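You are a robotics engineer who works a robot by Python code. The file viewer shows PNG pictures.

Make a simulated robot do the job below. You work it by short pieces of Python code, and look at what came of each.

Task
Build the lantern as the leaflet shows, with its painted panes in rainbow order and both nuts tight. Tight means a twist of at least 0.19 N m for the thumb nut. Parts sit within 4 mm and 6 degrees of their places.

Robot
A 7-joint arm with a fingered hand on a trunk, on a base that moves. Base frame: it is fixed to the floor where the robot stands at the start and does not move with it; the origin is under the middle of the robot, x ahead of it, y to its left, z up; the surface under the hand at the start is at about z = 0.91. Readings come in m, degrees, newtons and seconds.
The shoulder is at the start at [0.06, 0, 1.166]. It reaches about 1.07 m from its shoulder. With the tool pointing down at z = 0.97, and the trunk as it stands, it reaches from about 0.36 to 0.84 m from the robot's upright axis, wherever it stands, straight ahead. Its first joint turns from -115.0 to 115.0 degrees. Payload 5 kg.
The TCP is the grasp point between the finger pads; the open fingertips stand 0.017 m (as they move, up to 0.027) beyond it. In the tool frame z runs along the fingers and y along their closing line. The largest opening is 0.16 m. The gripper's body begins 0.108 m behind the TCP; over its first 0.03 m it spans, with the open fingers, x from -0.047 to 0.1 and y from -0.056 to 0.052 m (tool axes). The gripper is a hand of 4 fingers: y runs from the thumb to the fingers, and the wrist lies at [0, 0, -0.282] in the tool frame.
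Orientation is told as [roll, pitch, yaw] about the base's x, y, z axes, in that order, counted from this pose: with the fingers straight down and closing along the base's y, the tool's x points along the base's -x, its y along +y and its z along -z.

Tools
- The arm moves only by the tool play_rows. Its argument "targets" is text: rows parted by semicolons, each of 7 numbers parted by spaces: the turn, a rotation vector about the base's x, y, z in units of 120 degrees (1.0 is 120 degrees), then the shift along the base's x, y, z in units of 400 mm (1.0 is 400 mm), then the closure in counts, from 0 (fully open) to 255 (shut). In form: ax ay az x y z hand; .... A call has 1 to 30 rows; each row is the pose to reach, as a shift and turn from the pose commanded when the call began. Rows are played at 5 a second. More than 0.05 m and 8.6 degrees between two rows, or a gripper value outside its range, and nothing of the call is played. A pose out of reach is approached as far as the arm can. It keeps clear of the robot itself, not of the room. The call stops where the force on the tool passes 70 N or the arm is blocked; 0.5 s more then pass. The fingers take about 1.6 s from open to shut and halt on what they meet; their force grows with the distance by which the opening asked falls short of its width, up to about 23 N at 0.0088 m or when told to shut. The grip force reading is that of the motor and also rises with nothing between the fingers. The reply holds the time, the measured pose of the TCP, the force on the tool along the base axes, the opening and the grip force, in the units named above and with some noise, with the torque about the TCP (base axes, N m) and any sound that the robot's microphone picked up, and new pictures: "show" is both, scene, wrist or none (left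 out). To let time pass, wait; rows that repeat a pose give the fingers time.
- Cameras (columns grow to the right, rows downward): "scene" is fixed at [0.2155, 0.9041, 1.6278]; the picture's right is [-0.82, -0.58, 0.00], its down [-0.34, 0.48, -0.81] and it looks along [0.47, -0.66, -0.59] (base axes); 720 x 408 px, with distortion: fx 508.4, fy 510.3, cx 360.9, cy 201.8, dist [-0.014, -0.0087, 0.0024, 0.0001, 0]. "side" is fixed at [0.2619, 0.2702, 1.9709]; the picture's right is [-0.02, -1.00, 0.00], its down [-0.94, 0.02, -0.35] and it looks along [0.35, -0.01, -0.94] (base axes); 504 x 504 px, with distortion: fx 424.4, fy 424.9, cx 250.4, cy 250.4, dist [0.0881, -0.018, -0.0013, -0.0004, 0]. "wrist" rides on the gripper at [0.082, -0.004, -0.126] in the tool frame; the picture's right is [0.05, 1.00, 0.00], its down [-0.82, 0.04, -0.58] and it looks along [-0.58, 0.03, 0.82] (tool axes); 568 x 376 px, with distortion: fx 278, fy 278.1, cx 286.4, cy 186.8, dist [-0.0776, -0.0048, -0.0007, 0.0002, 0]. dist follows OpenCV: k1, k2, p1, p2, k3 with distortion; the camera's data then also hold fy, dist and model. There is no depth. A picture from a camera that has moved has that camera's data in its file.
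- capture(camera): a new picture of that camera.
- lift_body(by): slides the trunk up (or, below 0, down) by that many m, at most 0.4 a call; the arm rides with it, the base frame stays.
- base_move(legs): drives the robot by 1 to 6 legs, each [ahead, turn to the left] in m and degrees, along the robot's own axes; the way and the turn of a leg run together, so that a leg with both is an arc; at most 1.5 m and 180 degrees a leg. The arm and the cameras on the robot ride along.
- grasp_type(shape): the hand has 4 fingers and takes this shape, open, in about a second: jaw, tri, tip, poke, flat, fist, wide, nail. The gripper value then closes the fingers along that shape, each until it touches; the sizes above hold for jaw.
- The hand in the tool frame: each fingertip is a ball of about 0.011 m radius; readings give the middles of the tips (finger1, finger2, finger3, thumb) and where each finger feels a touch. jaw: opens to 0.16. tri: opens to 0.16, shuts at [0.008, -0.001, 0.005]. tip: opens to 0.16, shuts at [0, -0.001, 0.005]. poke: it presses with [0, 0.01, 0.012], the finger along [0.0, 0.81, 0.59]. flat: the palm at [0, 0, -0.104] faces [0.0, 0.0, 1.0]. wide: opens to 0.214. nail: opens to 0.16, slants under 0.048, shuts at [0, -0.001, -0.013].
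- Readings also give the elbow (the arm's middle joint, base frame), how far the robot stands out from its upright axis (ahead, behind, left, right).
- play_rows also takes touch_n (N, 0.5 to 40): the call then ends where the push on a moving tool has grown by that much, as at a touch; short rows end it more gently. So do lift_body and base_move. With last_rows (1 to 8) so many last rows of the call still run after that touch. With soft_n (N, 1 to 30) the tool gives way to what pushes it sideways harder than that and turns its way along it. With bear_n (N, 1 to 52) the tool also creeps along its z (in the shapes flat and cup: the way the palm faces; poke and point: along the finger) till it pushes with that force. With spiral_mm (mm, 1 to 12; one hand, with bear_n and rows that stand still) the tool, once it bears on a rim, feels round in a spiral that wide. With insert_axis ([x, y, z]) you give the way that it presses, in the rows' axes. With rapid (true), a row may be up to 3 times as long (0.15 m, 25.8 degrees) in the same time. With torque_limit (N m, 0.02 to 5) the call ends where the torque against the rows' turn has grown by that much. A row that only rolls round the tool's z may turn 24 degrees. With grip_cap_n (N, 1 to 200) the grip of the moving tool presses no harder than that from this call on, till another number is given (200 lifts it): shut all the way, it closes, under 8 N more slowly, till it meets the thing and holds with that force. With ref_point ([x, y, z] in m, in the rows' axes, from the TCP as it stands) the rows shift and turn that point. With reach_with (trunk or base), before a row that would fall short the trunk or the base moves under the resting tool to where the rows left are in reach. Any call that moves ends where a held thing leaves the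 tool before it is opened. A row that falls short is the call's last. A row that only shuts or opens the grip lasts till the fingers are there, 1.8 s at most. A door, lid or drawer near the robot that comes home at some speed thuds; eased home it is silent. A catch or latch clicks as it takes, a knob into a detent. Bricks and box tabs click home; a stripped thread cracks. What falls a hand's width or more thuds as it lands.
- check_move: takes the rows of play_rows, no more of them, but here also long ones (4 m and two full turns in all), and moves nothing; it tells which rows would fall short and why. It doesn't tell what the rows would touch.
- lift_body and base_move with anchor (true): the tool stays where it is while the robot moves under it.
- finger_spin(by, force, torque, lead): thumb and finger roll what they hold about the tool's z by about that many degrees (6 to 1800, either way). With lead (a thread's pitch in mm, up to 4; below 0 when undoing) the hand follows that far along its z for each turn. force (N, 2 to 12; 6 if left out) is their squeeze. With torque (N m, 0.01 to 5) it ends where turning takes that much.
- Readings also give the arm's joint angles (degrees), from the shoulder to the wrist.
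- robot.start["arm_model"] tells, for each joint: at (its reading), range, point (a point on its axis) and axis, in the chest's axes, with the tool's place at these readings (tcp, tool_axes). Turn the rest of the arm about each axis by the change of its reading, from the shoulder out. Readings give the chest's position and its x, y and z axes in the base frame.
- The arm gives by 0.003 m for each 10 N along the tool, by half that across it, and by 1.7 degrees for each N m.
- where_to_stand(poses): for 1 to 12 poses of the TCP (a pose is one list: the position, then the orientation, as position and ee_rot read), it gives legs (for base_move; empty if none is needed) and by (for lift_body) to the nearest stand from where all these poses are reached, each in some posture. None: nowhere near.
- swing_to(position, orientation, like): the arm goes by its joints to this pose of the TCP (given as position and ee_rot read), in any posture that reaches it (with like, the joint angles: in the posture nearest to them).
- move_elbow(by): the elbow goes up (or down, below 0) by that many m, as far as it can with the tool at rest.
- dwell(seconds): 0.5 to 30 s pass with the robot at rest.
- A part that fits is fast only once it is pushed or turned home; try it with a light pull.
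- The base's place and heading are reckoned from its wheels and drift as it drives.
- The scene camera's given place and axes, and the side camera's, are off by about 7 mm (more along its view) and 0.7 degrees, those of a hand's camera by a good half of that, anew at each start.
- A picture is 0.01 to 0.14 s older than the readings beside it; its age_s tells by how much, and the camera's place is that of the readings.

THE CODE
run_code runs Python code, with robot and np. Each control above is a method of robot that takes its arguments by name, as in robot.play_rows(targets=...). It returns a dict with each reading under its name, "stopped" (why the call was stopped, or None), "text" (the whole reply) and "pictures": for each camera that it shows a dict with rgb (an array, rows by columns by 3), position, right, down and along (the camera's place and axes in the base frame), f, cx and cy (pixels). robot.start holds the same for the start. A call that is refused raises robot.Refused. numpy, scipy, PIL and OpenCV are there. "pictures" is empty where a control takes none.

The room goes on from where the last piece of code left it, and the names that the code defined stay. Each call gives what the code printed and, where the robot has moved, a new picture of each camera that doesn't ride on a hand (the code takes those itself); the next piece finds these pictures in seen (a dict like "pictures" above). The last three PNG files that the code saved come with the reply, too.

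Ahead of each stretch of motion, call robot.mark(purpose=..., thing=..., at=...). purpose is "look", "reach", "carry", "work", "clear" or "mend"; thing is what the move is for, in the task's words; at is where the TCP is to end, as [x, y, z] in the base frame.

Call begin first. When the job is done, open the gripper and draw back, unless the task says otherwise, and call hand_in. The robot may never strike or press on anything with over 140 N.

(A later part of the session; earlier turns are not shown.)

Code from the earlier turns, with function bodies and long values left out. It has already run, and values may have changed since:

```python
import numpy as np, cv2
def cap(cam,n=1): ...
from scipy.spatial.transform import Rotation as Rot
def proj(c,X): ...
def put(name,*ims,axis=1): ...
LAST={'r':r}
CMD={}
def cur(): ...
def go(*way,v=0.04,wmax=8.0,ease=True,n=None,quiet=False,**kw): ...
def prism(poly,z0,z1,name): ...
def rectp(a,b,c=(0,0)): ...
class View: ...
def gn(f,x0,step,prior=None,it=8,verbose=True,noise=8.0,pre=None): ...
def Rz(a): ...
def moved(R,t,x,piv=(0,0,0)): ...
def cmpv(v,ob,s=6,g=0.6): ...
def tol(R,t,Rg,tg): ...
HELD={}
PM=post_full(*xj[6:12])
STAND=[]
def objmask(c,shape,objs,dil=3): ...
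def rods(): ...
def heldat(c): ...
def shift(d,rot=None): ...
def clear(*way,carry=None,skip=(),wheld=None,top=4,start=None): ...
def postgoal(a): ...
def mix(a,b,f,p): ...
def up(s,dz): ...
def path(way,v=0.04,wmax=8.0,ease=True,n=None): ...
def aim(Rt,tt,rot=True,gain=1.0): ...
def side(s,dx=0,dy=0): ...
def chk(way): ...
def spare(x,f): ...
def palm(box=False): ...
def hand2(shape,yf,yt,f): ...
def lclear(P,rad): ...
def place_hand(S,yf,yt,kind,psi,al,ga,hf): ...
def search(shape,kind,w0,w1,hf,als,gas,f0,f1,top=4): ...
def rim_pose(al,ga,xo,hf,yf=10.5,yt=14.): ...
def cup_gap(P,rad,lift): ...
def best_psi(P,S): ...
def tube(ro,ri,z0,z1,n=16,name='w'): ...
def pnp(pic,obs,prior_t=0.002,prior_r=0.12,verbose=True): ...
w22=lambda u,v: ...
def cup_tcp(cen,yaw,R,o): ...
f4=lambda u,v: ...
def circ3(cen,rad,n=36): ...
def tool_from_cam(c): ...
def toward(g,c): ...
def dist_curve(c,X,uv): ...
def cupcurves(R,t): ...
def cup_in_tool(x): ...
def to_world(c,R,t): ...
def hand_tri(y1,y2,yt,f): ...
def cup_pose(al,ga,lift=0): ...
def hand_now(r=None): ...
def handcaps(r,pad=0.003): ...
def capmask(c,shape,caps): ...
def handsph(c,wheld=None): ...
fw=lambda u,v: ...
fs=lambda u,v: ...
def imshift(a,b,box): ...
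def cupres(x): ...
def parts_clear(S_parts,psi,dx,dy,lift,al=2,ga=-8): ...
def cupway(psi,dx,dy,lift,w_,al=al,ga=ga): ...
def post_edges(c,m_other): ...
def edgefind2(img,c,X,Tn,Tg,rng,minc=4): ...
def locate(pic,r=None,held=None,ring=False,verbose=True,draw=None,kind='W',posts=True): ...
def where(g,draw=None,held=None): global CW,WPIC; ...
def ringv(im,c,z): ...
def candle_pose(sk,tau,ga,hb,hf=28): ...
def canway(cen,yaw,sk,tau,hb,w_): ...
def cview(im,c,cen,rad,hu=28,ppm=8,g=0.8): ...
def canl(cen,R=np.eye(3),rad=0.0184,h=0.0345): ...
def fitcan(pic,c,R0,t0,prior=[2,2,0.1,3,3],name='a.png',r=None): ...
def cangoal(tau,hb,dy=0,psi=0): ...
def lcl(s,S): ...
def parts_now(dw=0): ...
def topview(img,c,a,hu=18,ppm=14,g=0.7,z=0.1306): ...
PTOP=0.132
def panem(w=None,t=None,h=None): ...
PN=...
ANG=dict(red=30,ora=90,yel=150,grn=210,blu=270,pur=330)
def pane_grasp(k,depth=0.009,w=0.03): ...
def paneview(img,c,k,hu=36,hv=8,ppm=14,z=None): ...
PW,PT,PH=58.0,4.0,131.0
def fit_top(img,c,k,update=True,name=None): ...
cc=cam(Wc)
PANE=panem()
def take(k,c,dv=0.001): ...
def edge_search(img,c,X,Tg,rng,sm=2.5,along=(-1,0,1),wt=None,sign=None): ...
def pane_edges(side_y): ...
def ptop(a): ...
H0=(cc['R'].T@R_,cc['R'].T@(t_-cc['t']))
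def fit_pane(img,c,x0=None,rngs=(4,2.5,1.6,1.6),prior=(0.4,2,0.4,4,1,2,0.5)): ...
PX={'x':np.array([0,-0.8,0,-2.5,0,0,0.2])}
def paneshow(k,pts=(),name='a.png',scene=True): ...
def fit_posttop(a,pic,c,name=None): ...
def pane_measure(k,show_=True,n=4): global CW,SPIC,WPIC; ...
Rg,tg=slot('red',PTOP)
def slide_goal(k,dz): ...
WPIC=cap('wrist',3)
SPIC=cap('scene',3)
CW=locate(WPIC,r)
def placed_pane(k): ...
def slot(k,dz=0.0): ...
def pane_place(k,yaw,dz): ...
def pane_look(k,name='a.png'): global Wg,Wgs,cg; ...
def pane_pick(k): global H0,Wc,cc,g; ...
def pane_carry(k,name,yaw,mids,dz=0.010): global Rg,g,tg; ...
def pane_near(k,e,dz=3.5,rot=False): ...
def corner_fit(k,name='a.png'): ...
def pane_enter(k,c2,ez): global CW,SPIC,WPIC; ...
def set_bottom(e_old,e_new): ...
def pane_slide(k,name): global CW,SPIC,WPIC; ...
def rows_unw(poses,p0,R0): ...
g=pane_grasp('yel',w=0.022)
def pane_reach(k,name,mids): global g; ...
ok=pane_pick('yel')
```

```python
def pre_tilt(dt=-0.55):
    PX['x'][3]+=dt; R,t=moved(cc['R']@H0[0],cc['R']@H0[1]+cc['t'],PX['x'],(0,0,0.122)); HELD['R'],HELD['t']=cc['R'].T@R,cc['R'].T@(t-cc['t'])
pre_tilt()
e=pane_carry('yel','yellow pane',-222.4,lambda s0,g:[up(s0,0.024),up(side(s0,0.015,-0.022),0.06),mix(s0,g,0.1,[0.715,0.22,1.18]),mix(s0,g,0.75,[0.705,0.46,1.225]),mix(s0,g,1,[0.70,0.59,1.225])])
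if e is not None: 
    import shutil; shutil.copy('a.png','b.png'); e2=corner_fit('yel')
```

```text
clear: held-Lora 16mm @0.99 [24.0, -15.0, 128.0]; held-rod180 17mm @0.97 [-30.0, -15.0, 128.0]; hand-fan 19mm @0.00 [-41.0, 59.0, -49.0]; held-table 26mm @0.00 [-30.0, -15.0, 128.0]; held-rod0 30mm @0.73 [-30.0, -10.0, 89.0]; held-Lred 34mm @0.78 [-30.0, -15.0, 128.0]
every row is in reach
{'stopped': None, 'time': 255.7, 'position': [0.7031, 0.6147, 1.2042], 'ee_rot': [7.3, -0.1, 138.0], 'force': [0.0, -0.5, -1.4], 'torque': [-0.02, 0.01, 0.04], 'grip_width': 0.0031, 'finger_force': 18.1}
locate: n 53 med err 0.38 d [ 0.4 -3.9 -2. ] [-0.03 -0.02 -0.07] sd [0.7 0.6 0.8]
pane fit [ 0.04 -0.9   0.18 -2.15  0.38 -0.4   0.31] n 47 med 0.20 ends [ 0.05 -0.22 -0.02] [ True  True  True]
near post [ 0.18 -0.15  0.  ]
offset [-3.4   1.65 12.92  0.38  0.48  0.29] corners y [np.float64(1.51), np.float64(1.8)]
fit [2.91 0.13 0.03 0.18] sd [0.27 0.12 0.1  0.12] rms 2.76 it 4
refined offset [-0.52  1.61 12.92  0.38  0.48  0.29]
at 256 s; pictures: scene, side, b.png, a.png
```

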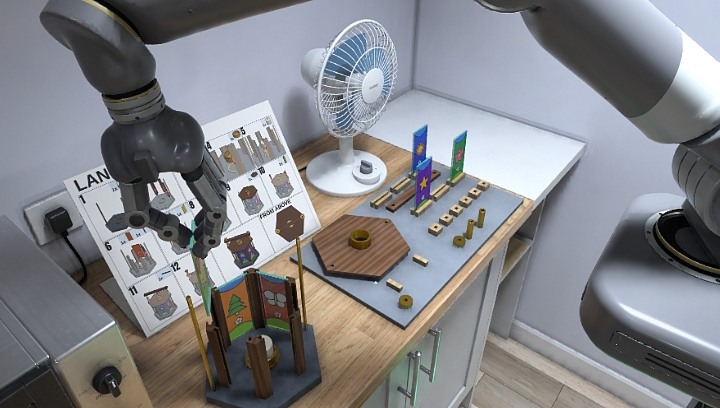

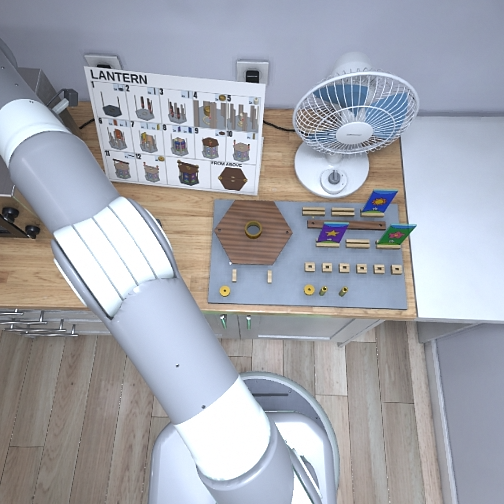

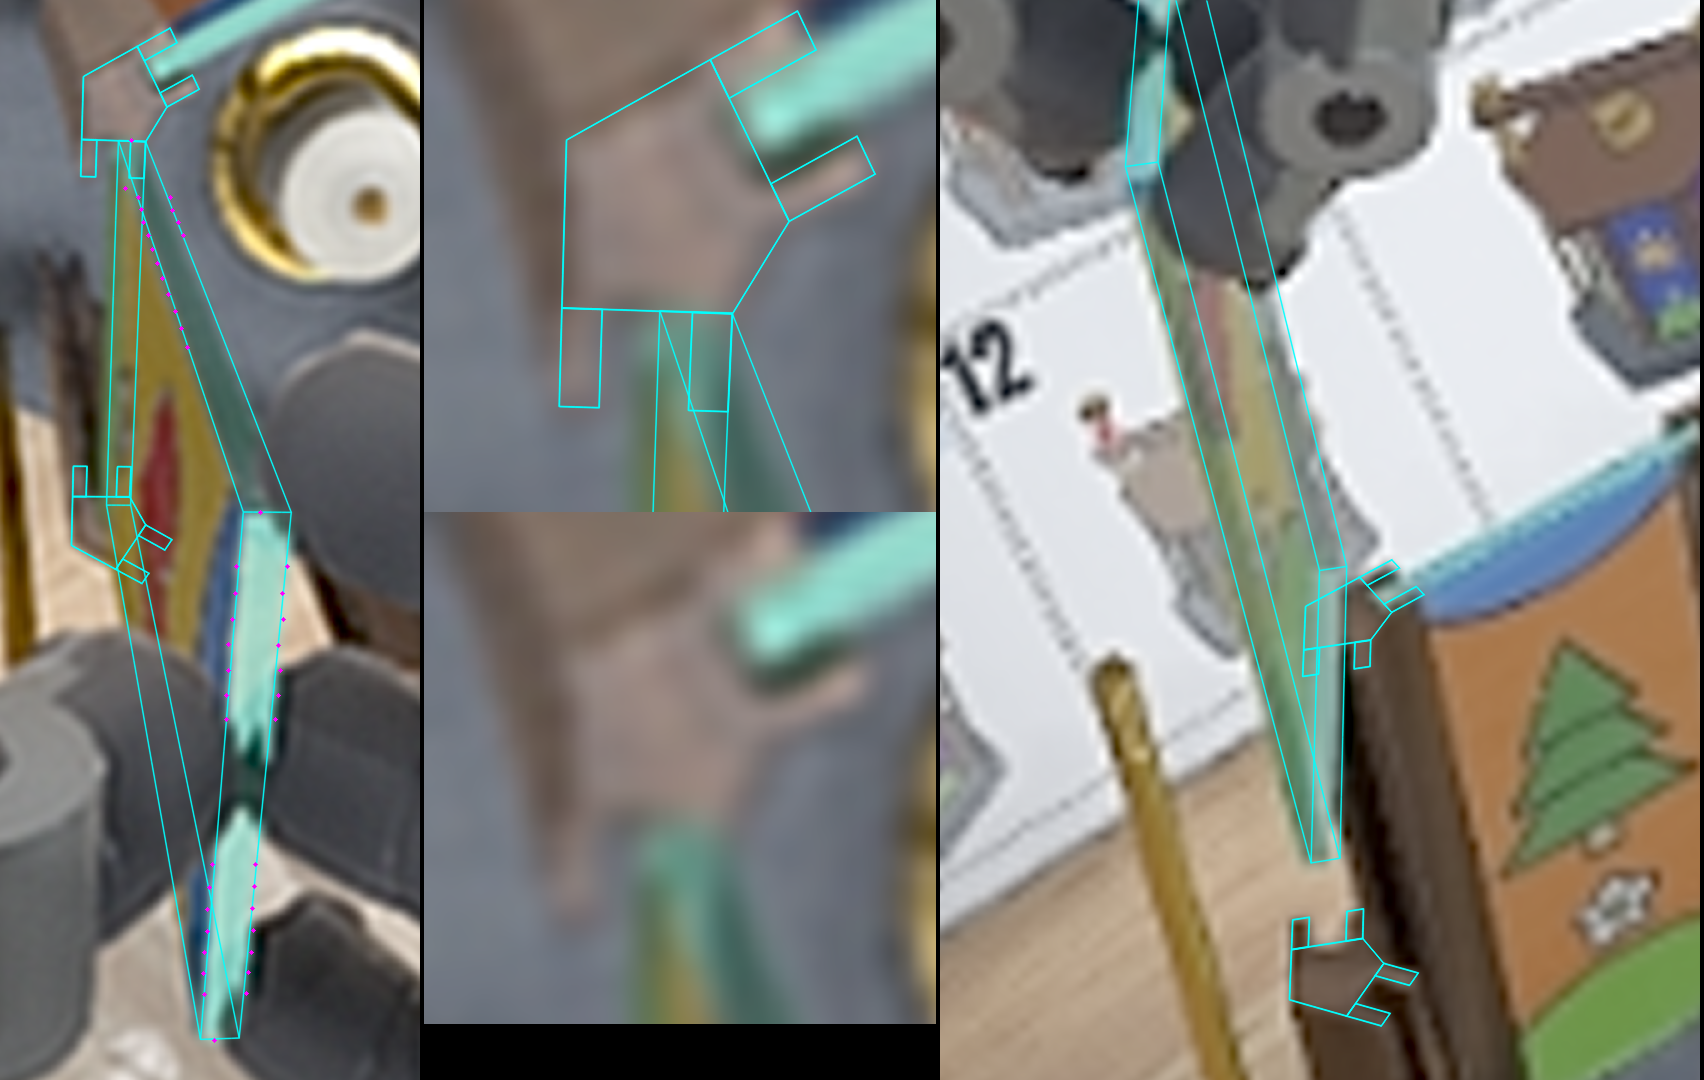

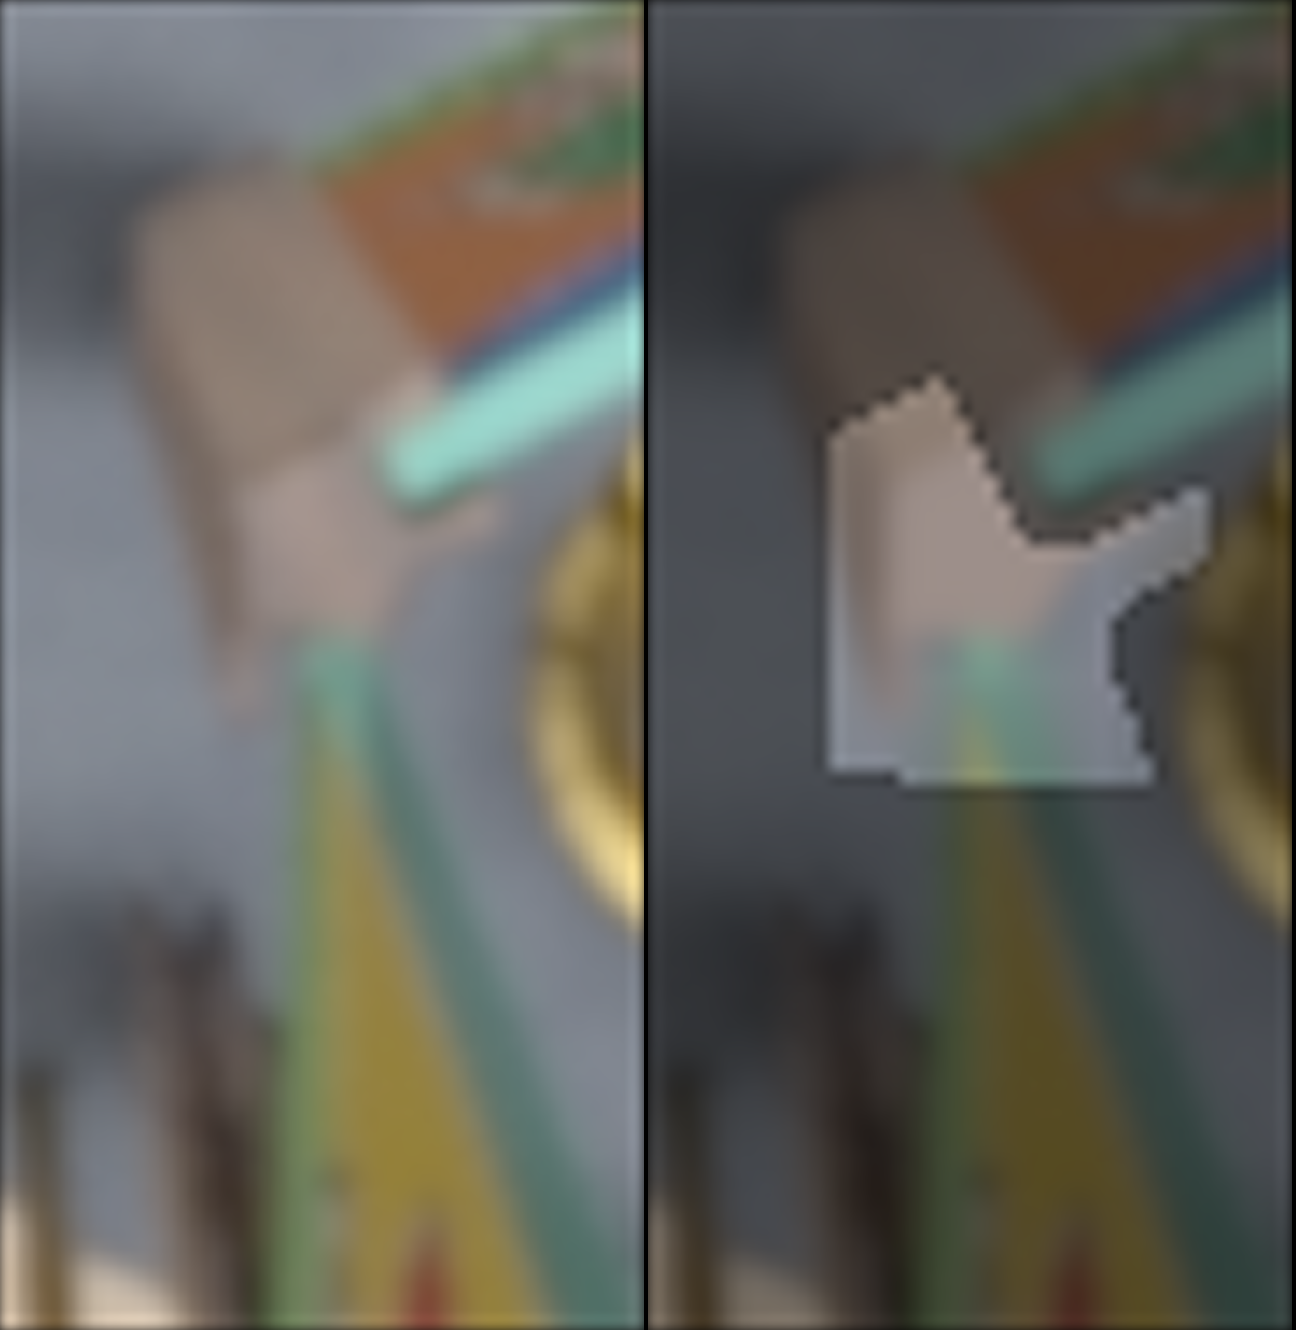

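```python
def corner_fit(k,name='a.png',apply=True):
    global CW
    c=CW; a=ANG[k]-30; Rp,tp=postgoal(a); R0,t0=heldat(c); parts=[P for P in PM if P['name']!='tenon']; sh=WPIC['rgb'].shape; Rg,tg=slot(k,PTOP)
    pm=[prism(rectp(0.3,PT,(-PW/2+0.15,0)),0,80,'edge')]+[prism(rectp(30,PT-0.02,(-PW/2+15.2,0)),z0,z1,'s%d'%z0) for z0,z1 in((0.01,14),(14,80))]
    others=[o for o in STAND if len(o[0])==1 and o[0][0]['name']=='pane' and np.linalg.norm(o[2]-tp)<0.05]
    u=proj(c,t0+R0@[-0.029,0,0]); yy,xx=np.mgrid[:sh[0],:sh[1]]
    inc=objmask(c,sh,[([dict(P,z=(PTOP-0.001,PTOP)) for P in parts],Rp,tp)],3)|((xx>u[0]-9)&(xx<u[0]+14)&(yy>u[1]-4)&(yy<u[1]+17))
    ex=~inc|objmask(c,sh,rods()+others,2)
    o=lambda x:[(parts,Rp,tp+Rg@np.r_[x[2:4],0]*1e-3),(pm,*moved(R0,t0,[0,0,0,np.degrees(x[1]/122),-np.degrees(x[0]/122),0],(0,0,0.122)))]
    v=View(WPIC['rgb'],c,o(np.zeros(4)),1.15,excl=ex,margin=6,cell=9,ss=4); cost=lambda x:(v.res(o(np.array(x,float)))**2).mean()
    x=np.zeros(4)
    for j,G in((1,np.arange(-2.5,2.6,0.5)),(0,np.arange(-1.5,1.6,0.5))):
        cs=[cost(np.where(np.arange(4)==j,q,x)) for q in G]; x[j]=G[np.argmin(cs)]; print(np.round(cs,1))
    x,sd=gn(lambda x:v.res(o(x)),x,[.2]*4,prior=[0.5,1,0.6,0.6],it=5)
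    if apply:
        PX['x'][3]+=np.degrees(x[1]/122); PX['x'][4]-=np.degrees(x[0]/122); R,t=o(x)[1][1:]; HELD['R'],HELD['t']=c['R'].T@R,c['R'].T@(t-c['t'])
        CW=dict(c); CW['t']=c['t']-Rg@np.r_[x[2:4],0]*1e-3
    e=tol(*heldat(CW),Rg,tg); print('refined offset',e.round(2))
    put(name,*cmpv(v,o(x),12)); return e
e2=corner_fit('yel',name='b.png'); paneshow('yel')
```

```text
[22.6 16.2 11.3  9.3 11.  17.2 23.6 29.2 33.5 33.3 29.9]
[19.9 15.  11.5  9.3  9.4  9.9 10.9]
fit [ 0.19 -0.98 -0.03 -0.02] sd [0.13 0.07 0.14 0.11] rms 3.03 it 2
refined offset [-3.17  0.69 12.92 -0.08  0.39  0.29]
at 256 s; pictures: b.png, a.png
```

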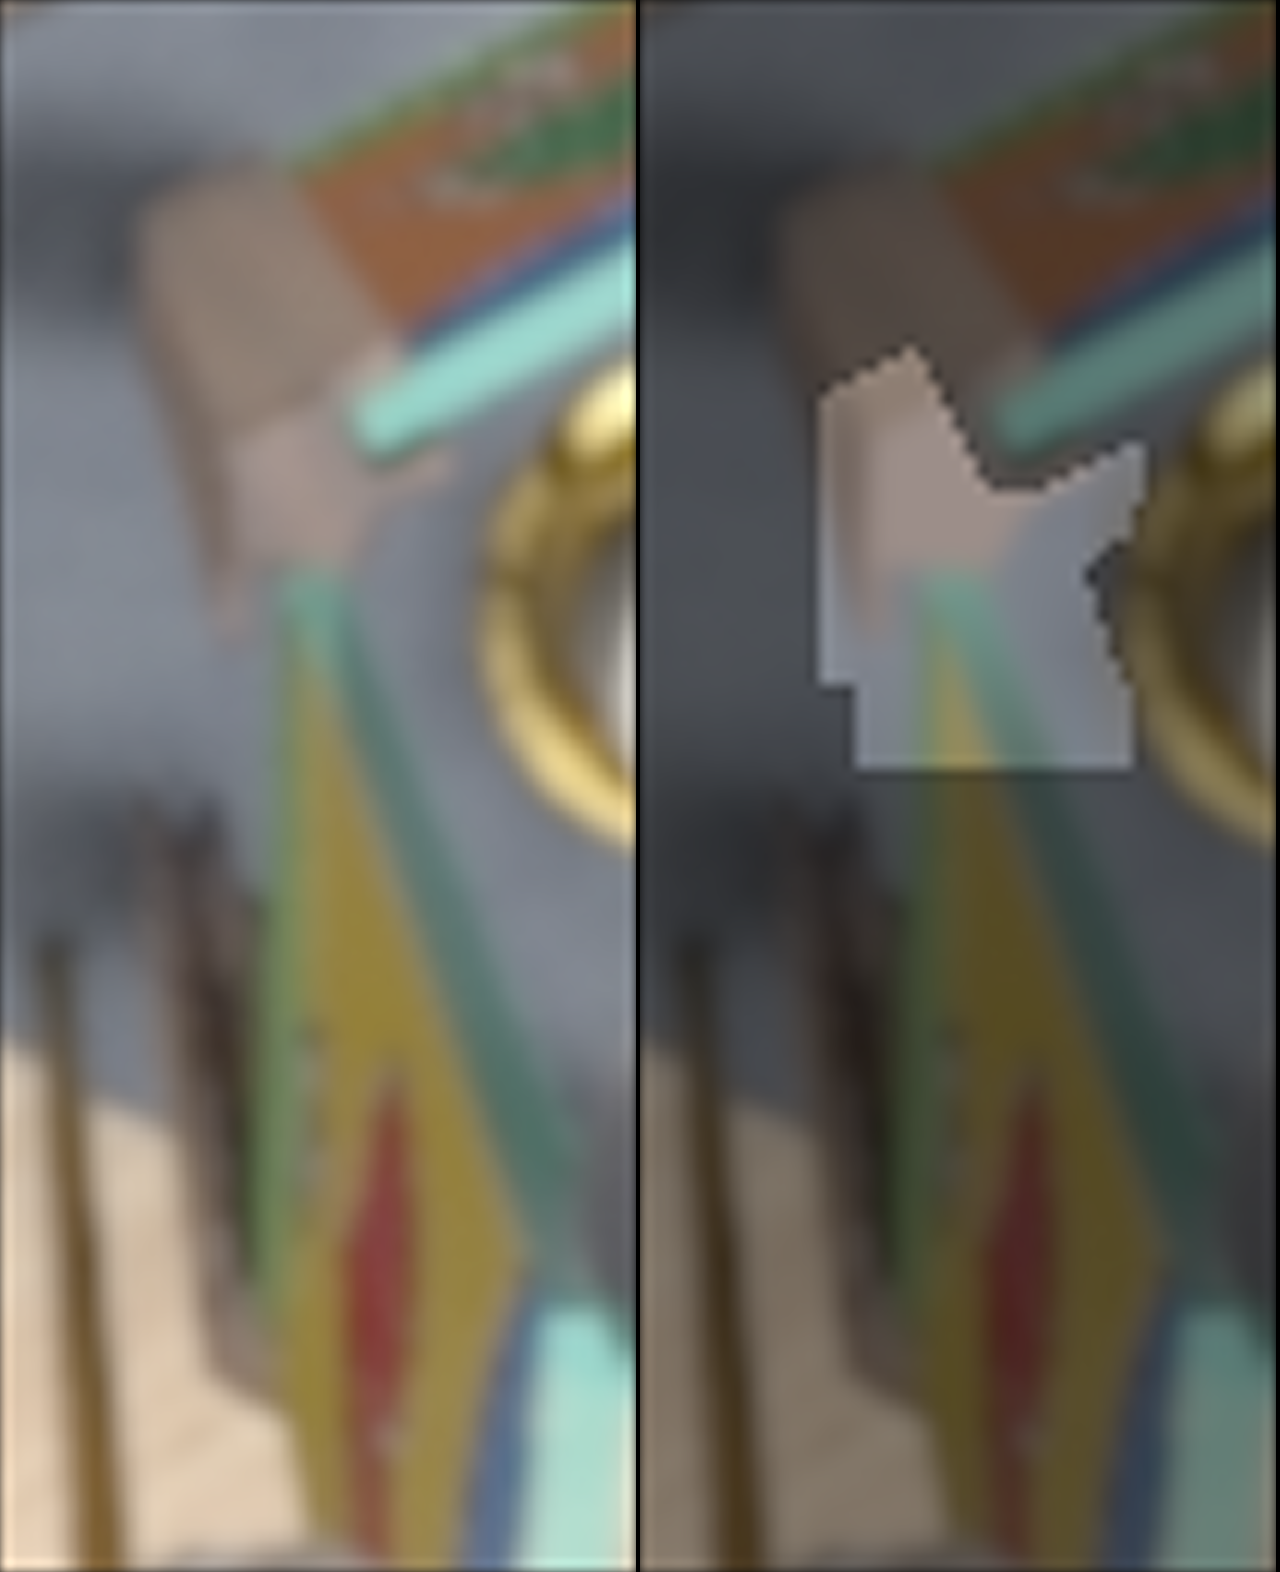

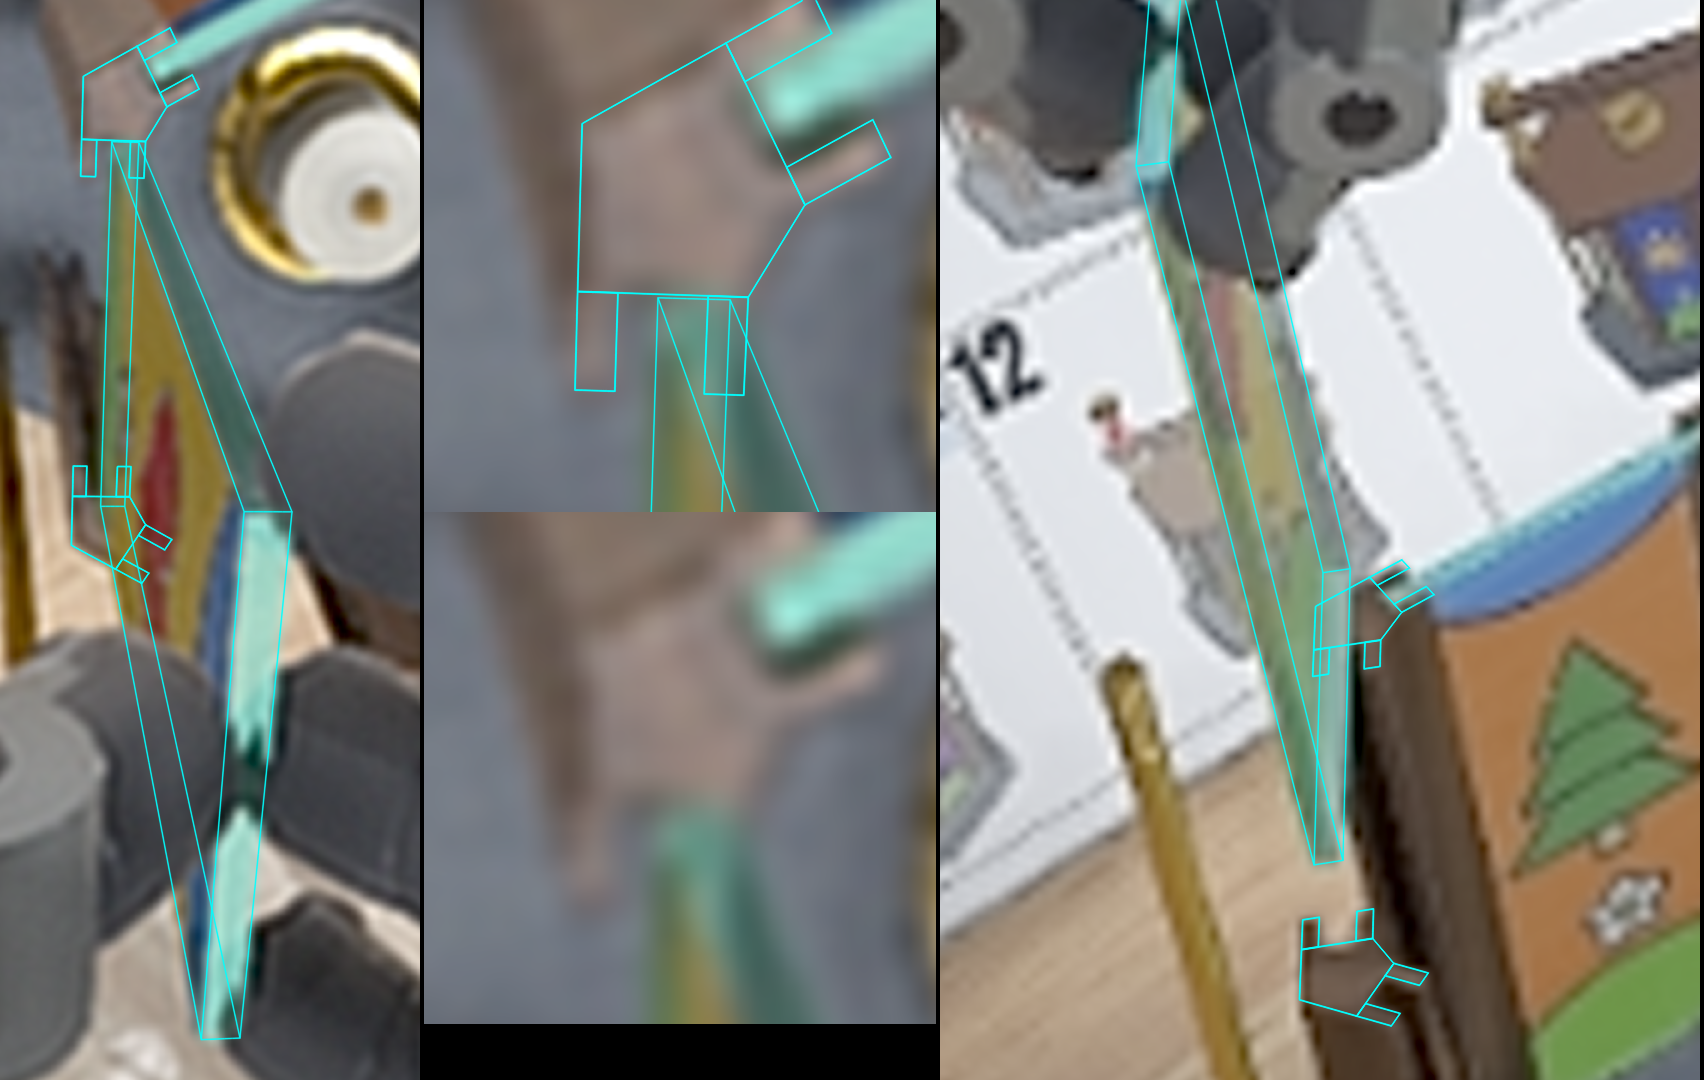

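```python
def pane_measure(k,first=True,n=4):
    global WPIC,SPIC,CW
    WPIC=cap('wrist',n); SPIC=cap('scene',n); CW=locate(WPIC,LAST['r'],PANE)
    if first: fit_pane(WPIC['rgb'],CW)
    Rg,tg=slot(k,PTOP); d=fit_posttop(ANG[k]-30,WPIC,CW); print('near post',(Rg.T@d*1e3).round(2)); CW=dict(CW); CW['t']=CW['t']-d
    e=corner_fit(k,name='b.png'); R,t=heldat(CW); print('corners y',[float(round((Rg.T@(t+R@[x,0,0]-tg))[1]*1e3,2)) for x in(-0.029,0.029)])
    paneshow(k); return e
def pane_near(k,e,dz=3.5,rot=False):
    Rg,tg=slot(k,PTOP)
    s=aim(Rg,tg+[0,0,dz*1e-3]) if rot else shift(-Rg@np.r_[e[:2],e[2]-dz]*1e-3)
    r=go(s,n=3 if not rot else 4,ease=False); return pane_measure(k,False)
e=pane_near('yel',e2)
```

```text
{'stopped': None, 'time': 256.7, 'position': [0.7016, 0.6173, 1.193], 'ee_rot': [7.3, -0.1, 138.0], 'force': [-0.4, -0.5, -0.1], 'torque': [-0.01, 0.0, -0.01], 'grip_width': 0.0031, 'finger_force': 17.6}
locate: n 53 med err 0.29 d [ 0.9 -3.4 -1.8] [-0.03  0.   -0.08] sd [0.7 0.6 0.8]
near post [ 0.25 -0.11  0.  ]
[35.7 30.4 24.2 15.7 10.2  7.8 10.2 17.9 27.7 38.6 44.1]
[13.2  9.3  7.5  7.8  9.8 11.5 12.8]
fit [-0.5  -0.17  0.11  0.01] sd [0.1  0.06 0.15 0.11] rms 2.64 it 1
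refined offset [-2.07 -0.31  1.95 -0.16  0.49  0.21]
corners y [-0.41, -0.2]
at 257 s; pictures: scene, side, b.png, a.png
```

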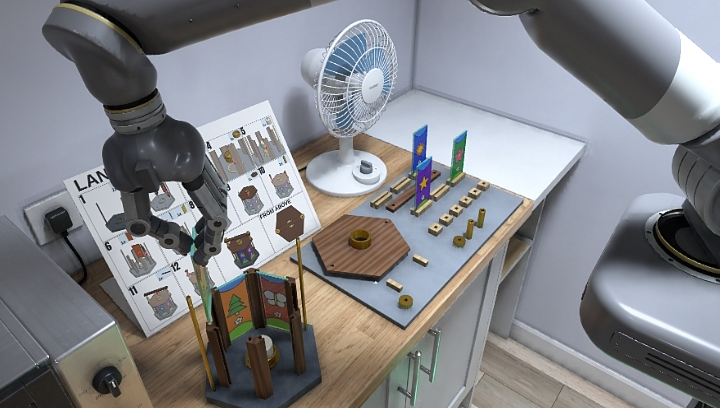

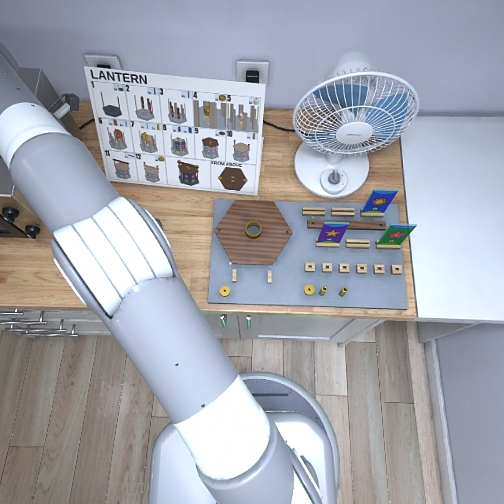

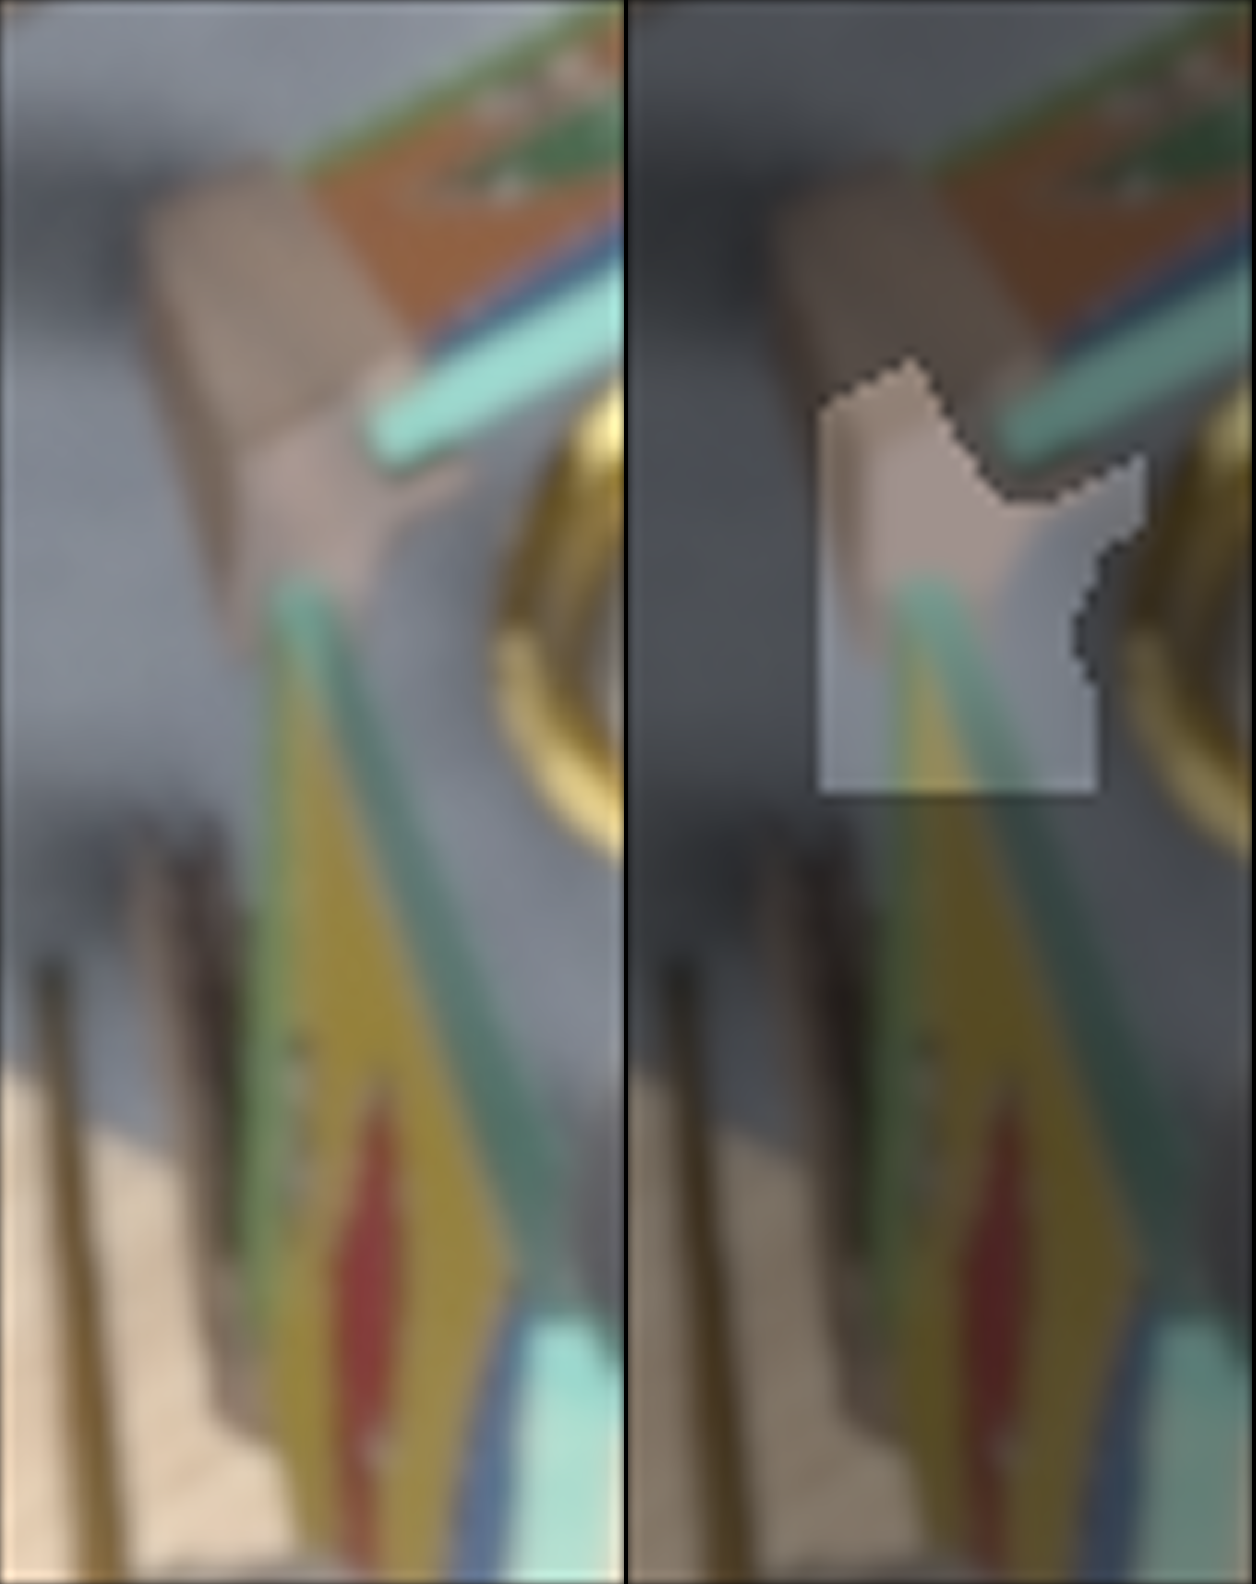

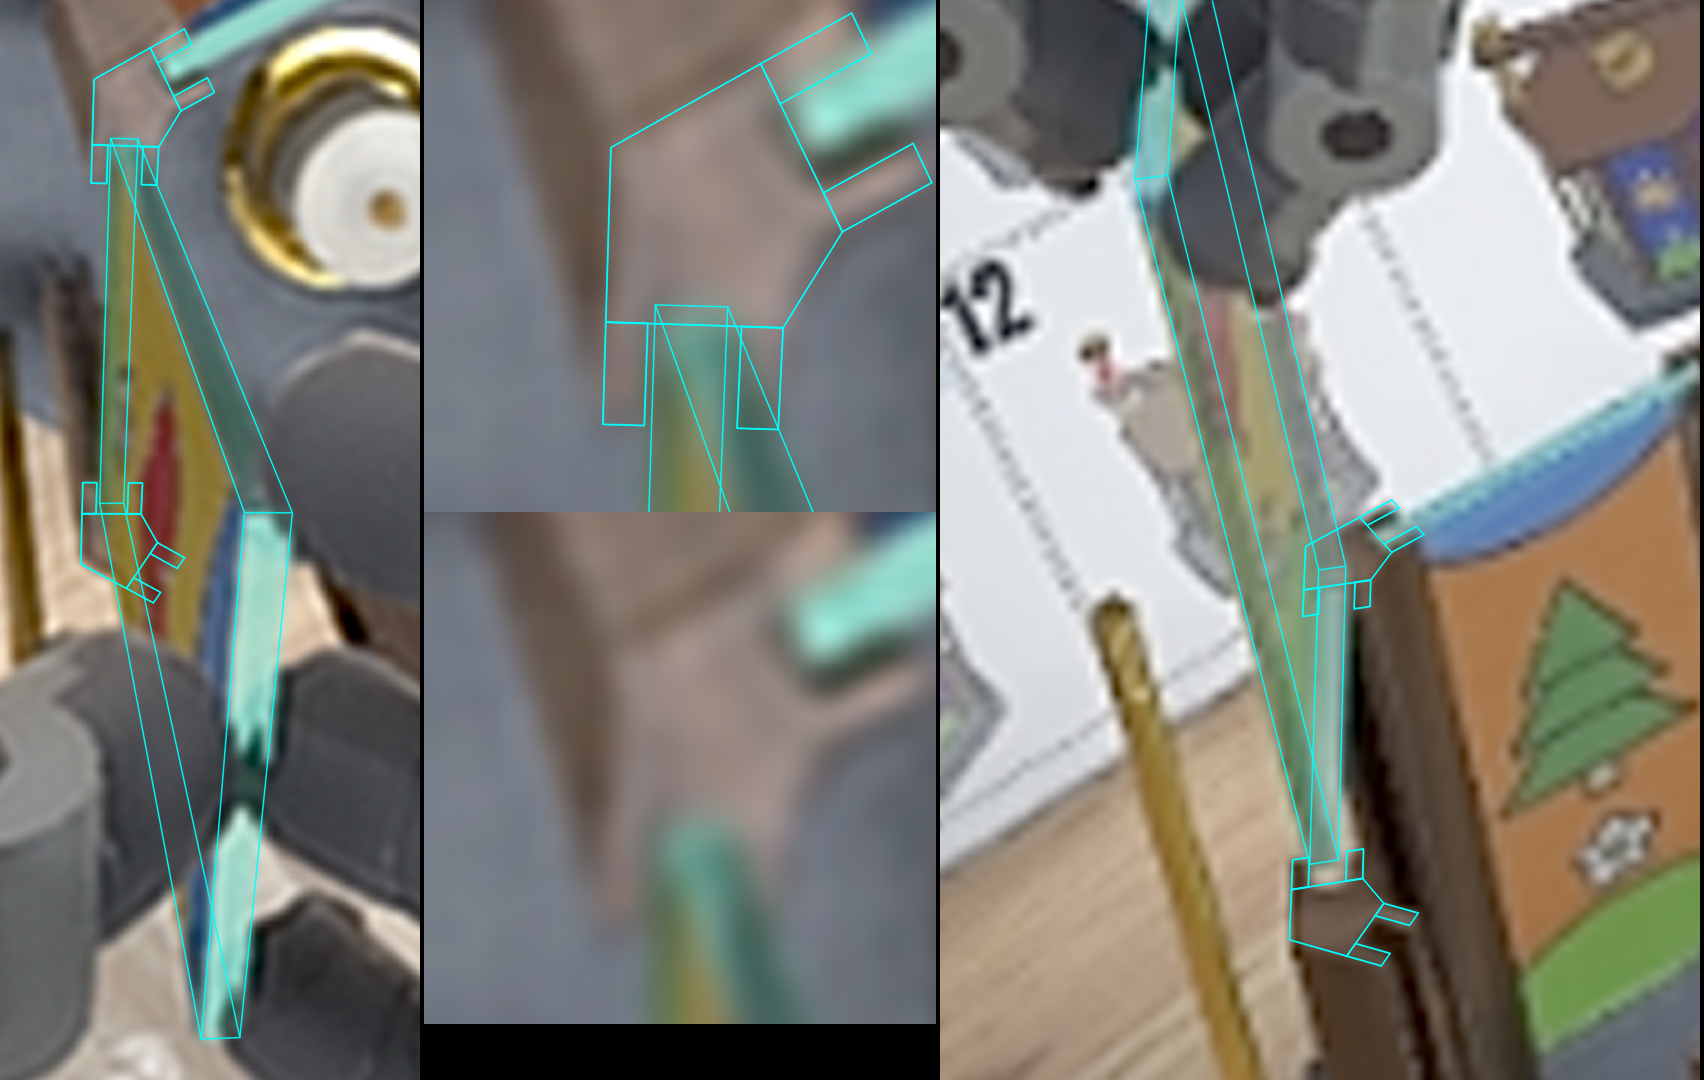

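```python
r=go(shift(Rg@np.r_[1.8,0.3,0]*1e-3),n=1,ease=False); e=pane_measure('yel',False)
```

```text
{'stopped': None, 'time': 257.3, 'position': [0.7005, 0.6191, 1.1932], 'ee_rot': [7.3, -0.1, 138.0], 'force': [0.1, 0.3, -0.4], 'torque': [0.01, -0.02, -0.01], 'grip_width': 0.0031, 'finger_force': 18.4}
locate: n 50 med err 0.31 d [ 0.9 -3.6 -2.2] [-0.02  0.01 -0.09] sd [0.7 0.6 0.8]
near post [-0.02 -0.03  0.  ]
[32.  28.7 22.7 15.1 10.2  7.9 10.3 16.1 24.6 31.6 34.5]
[13.8 10.9  8.8  7.9  8.1  9.2 10.8]
fit [ 0.24  0.06  0.19 -0.17] sd [0.18 0.09 0.11 0.11] rms 2.77 it 3
refined offset [ 0.71 -0.16  2.07 -0.15  0.4   0.28]
corners y [-0.3, -0.02]
at 257 s; pictures: scene, side, b.png, a.png
```

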